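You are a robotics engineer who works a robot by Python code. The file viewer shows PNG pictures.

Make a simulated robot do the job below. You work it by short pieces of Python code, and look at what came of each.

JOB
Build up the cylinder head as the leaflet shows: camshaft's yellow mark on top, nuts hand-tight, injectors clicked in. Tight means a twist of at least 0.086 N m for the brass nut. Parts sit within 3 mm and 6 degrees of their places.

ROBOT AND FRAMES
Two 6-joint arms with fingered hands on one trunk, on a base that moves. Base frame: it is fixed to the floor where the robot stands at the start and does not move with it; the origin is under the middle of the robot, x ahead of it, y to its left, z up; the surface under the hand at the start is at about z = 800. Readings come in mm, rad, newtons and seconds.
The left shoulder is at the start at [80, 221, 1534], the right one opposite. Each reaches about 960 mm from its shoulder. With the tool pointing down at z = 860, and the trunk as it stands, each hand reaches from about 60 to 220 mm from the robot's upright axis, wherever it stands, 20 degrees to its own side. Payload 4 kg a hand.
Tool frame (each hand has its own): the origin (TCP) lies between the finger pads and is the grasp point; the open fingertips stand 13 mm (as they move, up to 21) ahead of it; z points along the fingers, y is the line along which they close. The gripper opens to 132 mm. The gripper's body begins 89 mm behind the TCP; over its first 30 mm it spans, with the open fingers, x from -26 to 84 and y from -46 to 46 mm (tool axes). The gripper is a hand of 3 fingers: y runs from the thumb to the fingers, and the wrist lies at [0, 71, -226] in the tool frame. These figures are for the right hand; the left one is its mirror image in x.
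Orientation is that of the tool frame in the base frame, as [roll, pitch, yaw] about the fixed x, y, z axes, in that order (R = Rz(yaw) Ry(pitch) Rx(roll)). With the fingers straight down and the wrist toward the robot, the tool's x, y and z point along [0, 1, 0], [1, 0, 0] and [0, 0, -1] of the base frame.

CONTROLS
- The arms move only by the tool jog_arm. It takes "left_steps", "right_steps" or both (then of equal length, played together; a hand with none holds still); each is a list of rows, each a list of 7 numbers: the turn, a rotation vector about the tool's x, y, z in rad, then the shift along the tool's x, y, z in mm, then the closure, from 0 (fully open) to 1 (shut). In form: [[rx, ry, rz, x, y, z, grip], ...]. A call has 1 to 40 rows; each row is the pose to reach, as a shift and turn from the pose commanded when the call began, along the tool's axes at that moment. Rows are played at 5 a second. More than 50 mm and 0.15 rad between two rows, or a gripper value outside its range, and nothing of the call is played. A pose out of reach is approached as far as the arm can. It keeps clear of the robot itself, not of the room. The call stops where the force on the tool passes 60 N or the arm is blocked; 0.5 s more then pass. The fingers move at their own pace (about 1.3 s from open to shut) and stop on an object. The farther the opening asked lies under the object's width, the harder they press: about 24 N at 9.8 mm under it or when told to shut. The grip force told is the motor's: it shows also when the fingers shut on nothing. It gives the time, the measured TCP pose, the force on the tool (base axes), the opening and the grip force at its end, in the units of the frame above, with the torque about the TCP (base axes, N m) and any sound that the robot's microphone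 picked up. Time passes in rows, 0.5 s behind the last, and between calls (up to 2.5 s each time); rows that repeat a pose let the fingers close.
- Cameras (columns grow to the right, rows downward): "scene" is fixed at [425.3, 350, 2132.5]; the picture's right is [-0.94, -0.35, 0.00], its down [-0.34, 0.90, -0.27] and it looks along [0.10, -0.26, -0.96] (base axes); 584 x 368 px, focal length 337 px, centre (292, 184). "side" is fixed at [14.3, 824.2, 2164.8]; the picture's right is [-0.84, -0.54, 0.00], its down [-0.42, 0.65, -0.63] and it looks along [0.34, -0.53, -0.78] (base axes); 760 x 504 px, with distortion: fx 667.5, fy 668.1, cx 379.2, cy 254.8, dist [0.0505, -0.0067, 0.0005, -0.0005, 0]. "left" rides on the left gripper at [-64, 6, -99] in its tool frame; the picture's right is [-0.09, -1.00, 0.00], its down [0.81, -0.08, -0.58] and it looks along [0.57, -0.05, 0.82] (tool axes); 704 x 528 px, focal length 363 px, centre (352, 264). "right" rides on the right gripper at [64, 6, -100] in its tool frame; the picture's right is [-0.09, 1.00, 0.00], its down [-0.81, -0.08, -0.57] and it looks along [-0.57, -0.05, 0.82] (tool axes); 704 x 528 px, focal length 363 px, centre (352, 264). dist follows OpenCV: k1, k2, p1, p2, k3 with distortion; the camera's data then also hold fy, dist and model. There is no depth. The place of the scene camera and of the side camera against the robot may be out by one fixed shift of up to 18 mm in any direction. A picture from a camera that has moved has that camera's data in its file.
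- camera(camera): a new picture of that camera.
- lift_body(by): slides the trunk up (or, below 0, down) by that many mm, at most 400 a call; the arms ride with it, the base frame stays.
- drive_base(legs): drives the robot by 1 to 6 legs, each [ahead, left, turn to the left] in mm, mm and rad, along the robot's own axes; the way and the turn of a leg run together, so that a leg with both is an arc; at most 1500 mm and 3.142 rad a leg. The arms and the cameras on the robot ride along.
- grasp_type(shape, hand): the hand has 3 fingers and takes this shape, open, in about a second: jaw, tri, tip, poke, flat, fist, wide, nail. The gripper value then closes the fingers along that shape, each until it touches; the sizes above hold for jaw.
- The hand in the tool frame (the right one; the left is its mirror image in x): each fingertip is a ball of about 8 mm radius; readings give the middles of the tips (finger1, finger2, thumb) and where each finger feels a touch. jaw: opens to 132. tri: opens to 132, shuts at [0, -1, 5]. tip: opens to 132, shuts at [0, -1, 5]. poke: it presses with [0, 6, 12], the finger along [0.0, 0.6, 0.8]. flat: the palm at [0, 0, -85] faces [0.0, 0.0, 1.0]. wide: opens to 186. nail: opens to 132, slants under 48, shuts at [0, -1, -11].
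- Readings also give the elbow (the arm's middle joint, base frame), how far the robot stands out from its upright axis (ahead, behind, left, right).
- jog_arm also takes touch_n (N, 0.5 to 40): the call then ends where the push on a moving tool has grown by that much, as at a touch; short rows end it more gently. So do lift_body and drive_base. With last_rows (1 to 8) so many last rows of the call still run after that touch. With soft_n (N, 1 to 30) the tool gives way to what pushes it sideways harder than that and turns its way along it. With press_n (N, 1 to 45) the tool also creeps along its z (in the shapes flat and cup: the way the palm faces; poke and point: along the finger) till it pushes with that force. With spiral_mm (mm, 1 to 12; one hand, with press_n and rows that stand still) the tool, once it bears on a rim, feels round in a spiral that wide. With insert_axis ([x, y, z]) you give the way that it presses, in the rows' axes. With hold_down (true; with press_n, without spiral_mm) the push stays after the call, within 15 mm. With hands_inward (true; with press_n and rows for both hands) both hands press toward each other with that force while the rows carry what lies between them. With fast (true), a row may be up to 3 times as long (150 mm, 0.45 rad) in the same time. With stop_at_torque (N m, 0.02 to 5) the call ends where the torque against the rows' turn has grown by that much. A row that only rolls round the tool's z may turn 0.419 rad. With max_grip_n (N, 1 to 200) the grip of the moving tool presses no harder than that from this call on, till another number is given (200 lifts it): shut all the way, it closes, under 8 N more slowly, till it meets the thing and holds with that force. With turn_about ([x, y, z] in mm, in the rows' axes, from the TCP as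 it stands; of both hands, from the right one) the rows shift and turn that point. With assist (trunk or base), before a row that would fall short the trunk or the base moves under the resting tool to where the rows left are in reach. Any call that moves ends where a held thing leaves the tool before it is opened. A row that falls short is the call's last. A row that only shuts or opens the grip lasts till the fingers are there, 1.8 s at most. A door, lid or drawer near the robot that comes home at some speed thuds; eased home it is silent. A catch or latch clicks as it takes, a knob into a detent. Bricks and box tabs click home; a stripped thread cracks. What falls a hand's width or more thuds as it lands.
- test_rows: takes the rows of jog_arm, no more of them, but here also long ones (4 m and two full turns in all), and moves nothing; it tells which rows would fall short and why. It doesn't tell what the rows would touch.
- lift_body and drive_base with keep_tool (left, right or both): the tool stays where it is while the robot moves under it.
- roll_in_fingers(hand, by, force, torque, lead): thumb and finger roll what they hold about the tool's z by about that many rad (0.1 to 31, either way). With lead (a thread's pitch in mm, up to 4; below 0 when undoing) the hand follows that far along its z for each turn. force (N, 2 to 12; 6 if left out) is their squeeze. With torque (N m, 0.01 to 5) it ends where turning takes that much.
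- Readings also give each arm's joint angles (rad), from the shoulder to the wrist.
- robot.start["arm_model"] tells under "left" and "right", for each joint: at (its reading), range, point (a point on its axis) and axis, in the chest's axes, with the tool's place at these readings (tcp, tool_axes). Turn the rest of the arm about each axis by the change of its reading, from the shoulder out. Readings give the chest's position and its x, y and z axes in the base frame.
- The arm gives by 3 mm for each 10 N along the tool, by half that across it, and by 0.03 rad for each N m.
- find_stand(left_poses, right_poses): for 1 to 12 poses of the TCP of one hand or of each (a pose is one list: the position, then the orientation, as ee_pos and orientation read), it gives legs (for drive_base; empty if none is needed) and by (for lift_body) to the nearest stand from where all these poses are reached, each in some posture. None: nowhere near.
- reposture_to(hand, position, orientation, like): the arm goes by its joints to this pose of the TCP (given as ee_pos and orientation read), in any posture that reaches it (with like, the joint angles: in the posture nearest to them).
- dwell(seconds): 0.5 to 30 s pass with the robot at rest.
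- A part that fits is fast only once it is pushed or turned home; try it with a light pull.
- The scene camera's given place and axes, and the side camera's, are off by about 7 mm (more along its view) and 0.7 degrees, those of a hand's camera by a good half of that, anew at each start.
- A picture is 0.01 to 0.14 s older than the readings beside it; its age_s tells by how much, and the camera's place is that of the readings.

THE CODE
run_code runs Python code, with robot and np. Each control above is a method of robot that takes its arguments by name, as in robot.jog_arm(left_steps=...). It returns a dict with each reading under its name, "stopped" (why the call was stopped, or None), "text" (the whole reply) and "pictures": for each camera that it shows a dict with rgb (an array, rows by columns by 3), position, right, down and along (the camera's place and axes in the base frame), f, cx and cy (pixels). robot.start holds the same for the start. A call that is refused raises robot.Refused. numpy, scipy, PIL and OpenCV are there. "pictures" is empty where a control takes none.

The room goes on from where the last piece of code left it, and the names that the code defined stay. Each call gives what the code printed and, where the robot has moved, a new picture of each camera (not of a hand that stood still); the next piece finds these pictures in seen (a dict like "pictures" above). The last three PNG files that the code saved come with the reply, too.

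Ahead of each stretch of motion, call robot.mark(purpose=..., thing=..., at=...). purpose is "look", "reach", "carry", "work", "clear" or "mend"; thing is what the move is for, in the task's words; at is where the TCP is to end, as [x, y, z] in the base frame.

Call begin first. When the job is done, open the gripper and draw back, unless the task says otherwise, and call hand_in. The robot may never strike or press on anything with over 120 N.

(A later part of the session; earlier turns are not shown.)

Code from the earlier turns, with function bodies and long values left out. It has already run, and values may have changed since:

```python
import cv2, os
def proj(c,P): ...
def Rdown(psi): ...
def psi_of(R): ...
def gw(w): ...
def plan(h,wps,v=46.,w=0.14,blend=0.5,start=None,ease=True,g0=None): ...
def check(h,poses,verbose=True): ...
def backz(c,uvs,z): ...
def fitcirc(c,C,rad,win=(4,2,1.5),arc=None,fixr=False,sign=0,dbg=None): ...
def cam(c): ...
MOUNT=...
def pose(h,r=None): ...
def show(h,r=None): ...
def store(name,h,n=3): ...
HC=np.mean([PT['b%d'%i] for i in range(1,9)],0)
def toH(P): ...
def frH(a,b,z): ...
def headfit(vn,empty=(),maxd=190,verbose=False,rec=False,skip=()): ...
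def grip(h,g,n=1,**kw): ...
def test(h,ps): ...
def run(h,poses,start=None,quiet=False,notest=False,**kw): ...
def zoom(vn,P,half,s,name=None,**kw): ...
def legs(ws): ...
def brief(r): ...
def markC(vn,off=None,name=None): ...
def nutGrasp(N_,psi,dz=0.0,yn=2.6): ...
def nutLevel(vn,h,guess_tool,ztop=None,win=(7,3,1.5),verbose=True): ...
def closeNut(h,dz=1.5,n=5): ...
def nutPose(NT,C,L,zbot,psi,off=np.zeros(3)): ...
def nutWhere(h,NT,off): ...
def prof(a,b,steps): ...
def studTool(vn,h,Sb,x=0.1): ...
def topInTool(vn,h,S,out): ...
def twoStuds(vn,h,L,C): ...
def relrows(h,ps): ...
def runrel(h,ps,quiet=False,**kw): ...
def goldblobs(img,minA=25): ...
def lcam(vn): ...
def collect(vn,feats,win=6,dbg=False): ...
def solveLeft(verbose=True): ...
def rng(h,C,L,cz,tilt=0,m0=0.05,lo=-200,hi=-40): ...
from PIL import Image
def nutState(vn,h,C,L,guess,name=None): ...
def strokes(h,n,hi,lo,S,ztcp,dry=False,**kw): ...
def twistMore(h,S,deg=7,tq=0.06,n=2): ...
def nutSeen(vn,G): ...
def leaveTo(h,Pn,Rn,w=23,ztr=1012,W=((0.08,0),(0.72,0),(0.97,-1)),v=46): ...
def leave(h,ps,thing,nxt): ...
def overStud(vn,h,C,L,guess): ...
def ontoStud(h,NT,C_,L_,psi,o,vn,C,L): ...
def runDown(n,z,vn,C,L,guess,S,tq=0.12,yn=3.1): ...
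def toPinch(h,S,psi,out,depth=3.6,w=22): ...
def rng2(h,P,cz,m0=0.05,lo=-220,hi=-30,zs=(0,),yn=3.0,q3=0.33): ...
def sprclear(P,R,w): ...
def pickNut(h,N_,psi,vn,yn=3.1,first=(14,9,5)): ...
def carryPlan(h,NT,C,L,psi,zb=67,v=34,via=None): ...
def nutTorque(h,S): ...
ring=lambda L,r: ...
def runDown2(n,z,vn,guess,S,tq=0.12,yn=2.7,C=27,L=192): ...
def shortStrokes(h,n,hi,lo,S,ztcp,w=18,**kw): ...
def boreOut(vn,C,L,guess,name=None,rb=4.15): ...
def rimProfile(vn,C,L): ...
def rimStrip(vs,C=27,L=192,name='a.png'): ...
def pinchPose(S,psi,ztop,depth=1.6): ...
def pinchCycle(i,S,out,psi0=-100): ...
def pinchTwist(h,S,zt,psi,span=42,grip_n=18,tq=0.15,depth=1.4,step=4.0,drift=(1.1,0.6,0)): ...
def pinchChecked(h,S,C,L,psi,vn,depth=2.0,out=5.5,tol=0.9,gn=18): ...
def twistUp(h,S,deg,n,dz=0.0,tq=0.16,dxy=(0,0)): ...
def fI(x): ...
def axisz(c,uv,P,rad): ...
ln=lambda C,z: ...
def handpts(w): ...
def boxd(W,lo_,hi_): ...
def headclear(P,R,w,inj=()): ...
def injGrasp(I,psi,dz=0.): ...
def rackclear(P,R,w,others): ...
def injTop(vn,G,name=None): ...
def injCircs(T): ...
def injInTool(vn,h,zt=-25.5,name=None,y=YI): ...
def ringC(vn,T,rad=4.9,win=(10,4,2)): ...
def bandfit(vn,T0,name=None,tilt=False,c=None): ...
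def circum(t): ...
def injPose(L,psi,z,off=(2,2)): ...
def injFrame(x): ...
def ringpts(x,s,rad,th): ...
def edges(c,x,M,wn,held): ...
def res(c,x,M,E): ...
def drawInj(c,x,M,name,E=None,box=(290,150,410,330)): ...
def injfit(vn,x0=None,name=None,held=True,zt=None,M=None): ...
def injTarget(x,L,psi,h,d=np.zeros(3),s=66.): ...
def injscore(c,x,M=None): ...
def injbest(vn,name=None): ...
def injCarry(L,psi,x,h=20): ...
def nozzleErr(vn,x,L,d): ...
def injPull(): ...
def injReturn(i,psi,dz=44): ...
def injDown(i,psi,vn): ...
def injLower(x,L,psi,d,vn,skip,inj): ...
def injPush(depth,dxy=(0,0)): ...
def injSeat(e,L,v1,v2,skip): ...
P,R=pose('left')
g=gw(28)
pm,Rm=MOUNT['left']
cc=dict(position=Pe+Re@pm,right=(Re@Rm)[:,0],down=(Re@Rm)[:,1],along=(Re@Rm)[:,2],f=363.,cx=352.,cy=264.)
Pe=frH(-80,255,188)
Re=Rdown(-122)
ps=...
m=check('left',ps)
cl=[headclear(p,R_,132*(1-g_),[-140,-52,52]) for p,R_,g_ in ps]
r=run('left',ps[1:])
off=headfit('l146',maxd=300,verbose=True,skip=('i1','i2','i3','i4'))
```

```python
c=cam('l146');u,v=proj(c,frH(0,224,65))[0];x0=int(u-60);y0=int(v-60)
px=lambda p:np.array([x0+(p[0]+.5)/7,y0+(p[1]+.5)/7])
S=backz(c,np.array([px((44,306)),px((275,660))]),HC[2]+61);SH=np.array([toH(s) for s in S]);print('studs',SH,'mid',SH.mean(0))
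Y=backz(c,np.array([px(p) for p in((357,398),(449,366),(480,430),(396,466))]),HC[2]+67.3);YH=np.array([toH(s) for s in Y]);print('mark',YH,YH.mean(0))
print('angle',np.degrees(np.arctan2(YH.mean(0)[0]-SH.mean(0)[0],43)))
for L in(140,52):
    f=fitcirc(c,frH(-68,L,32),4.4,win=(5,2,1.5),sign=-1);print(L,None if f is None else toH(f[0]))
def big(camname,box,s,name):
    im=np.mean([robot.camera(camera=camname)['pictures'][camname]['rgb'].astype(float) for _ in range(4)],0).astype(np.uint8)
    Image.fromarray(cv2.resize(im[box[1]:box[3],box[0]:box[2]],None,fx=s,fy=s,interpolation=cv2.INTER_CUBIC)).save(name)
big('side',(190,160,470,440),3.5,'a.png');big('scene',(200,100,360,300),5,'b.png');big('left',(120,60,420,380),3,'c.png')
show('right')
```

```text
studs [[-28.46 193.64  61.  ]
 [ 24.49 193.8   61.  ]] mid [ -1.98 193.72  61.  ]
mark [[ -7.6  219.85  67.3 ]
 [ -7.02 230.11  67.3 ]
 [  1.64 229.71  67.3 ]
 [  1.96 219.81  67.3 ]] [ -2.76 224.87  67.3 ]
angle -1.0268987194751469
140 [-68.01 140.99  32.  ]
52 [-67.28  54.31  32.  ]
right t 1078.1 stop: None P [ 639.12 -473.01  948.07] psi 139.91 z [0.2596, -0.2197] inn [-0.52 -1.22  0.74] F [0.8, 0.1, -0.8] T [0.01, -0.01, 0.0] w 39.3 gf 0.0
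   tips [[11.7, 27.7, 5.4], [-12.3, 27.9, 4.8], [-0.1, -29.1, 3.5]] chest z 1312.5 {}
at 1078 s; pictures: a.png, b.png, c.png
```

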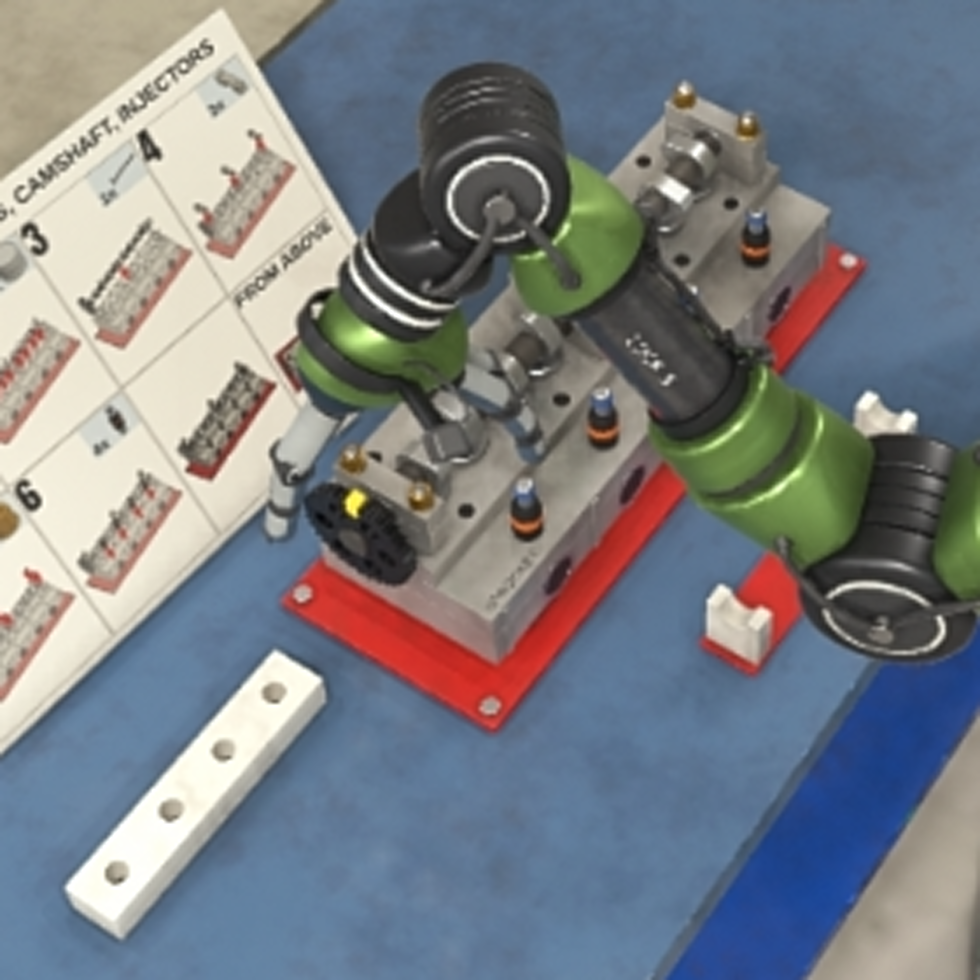

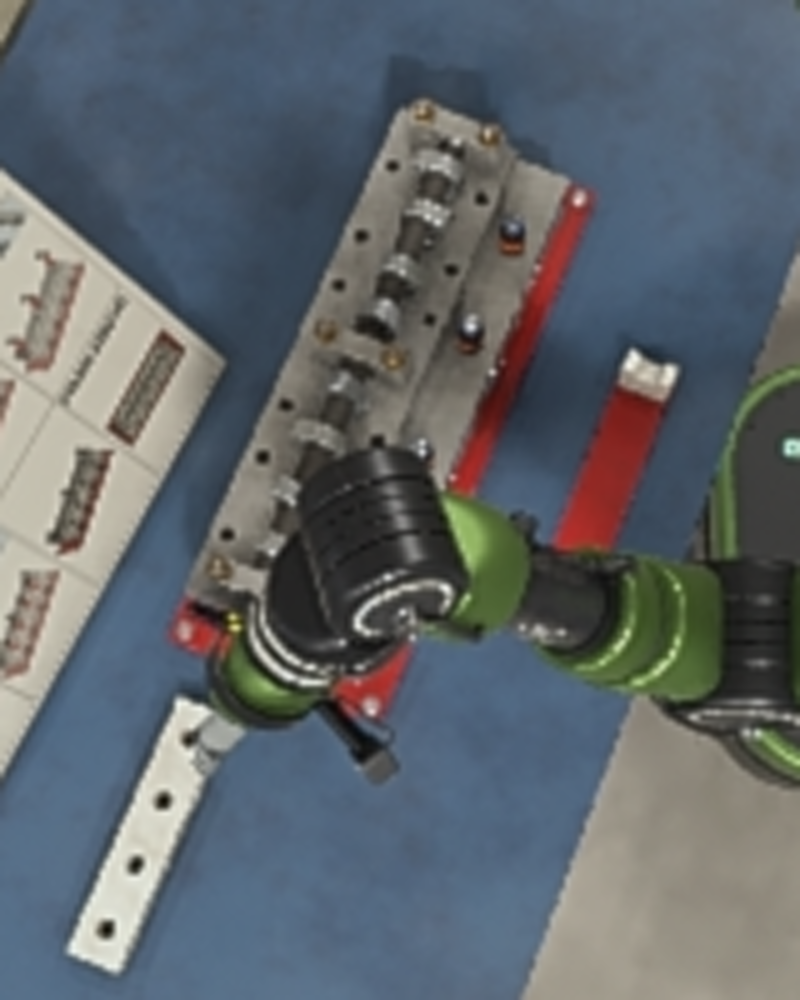

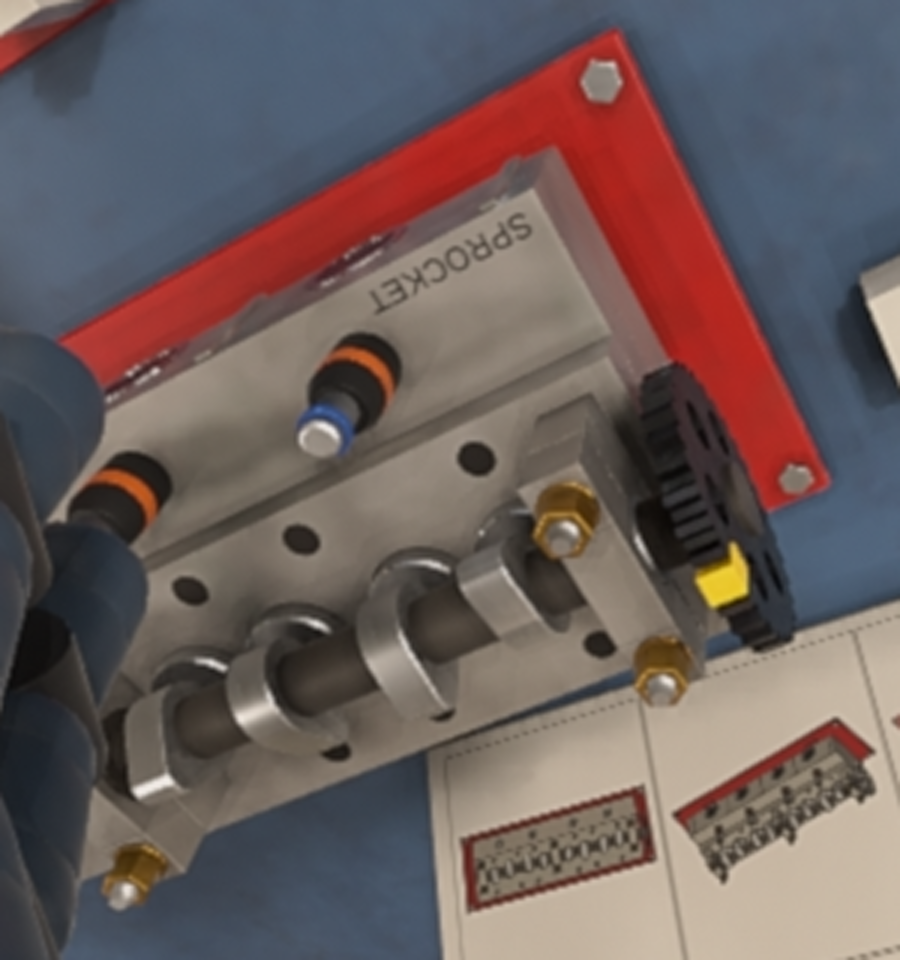

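Request:
hand_in()

```text
Handed in.
```

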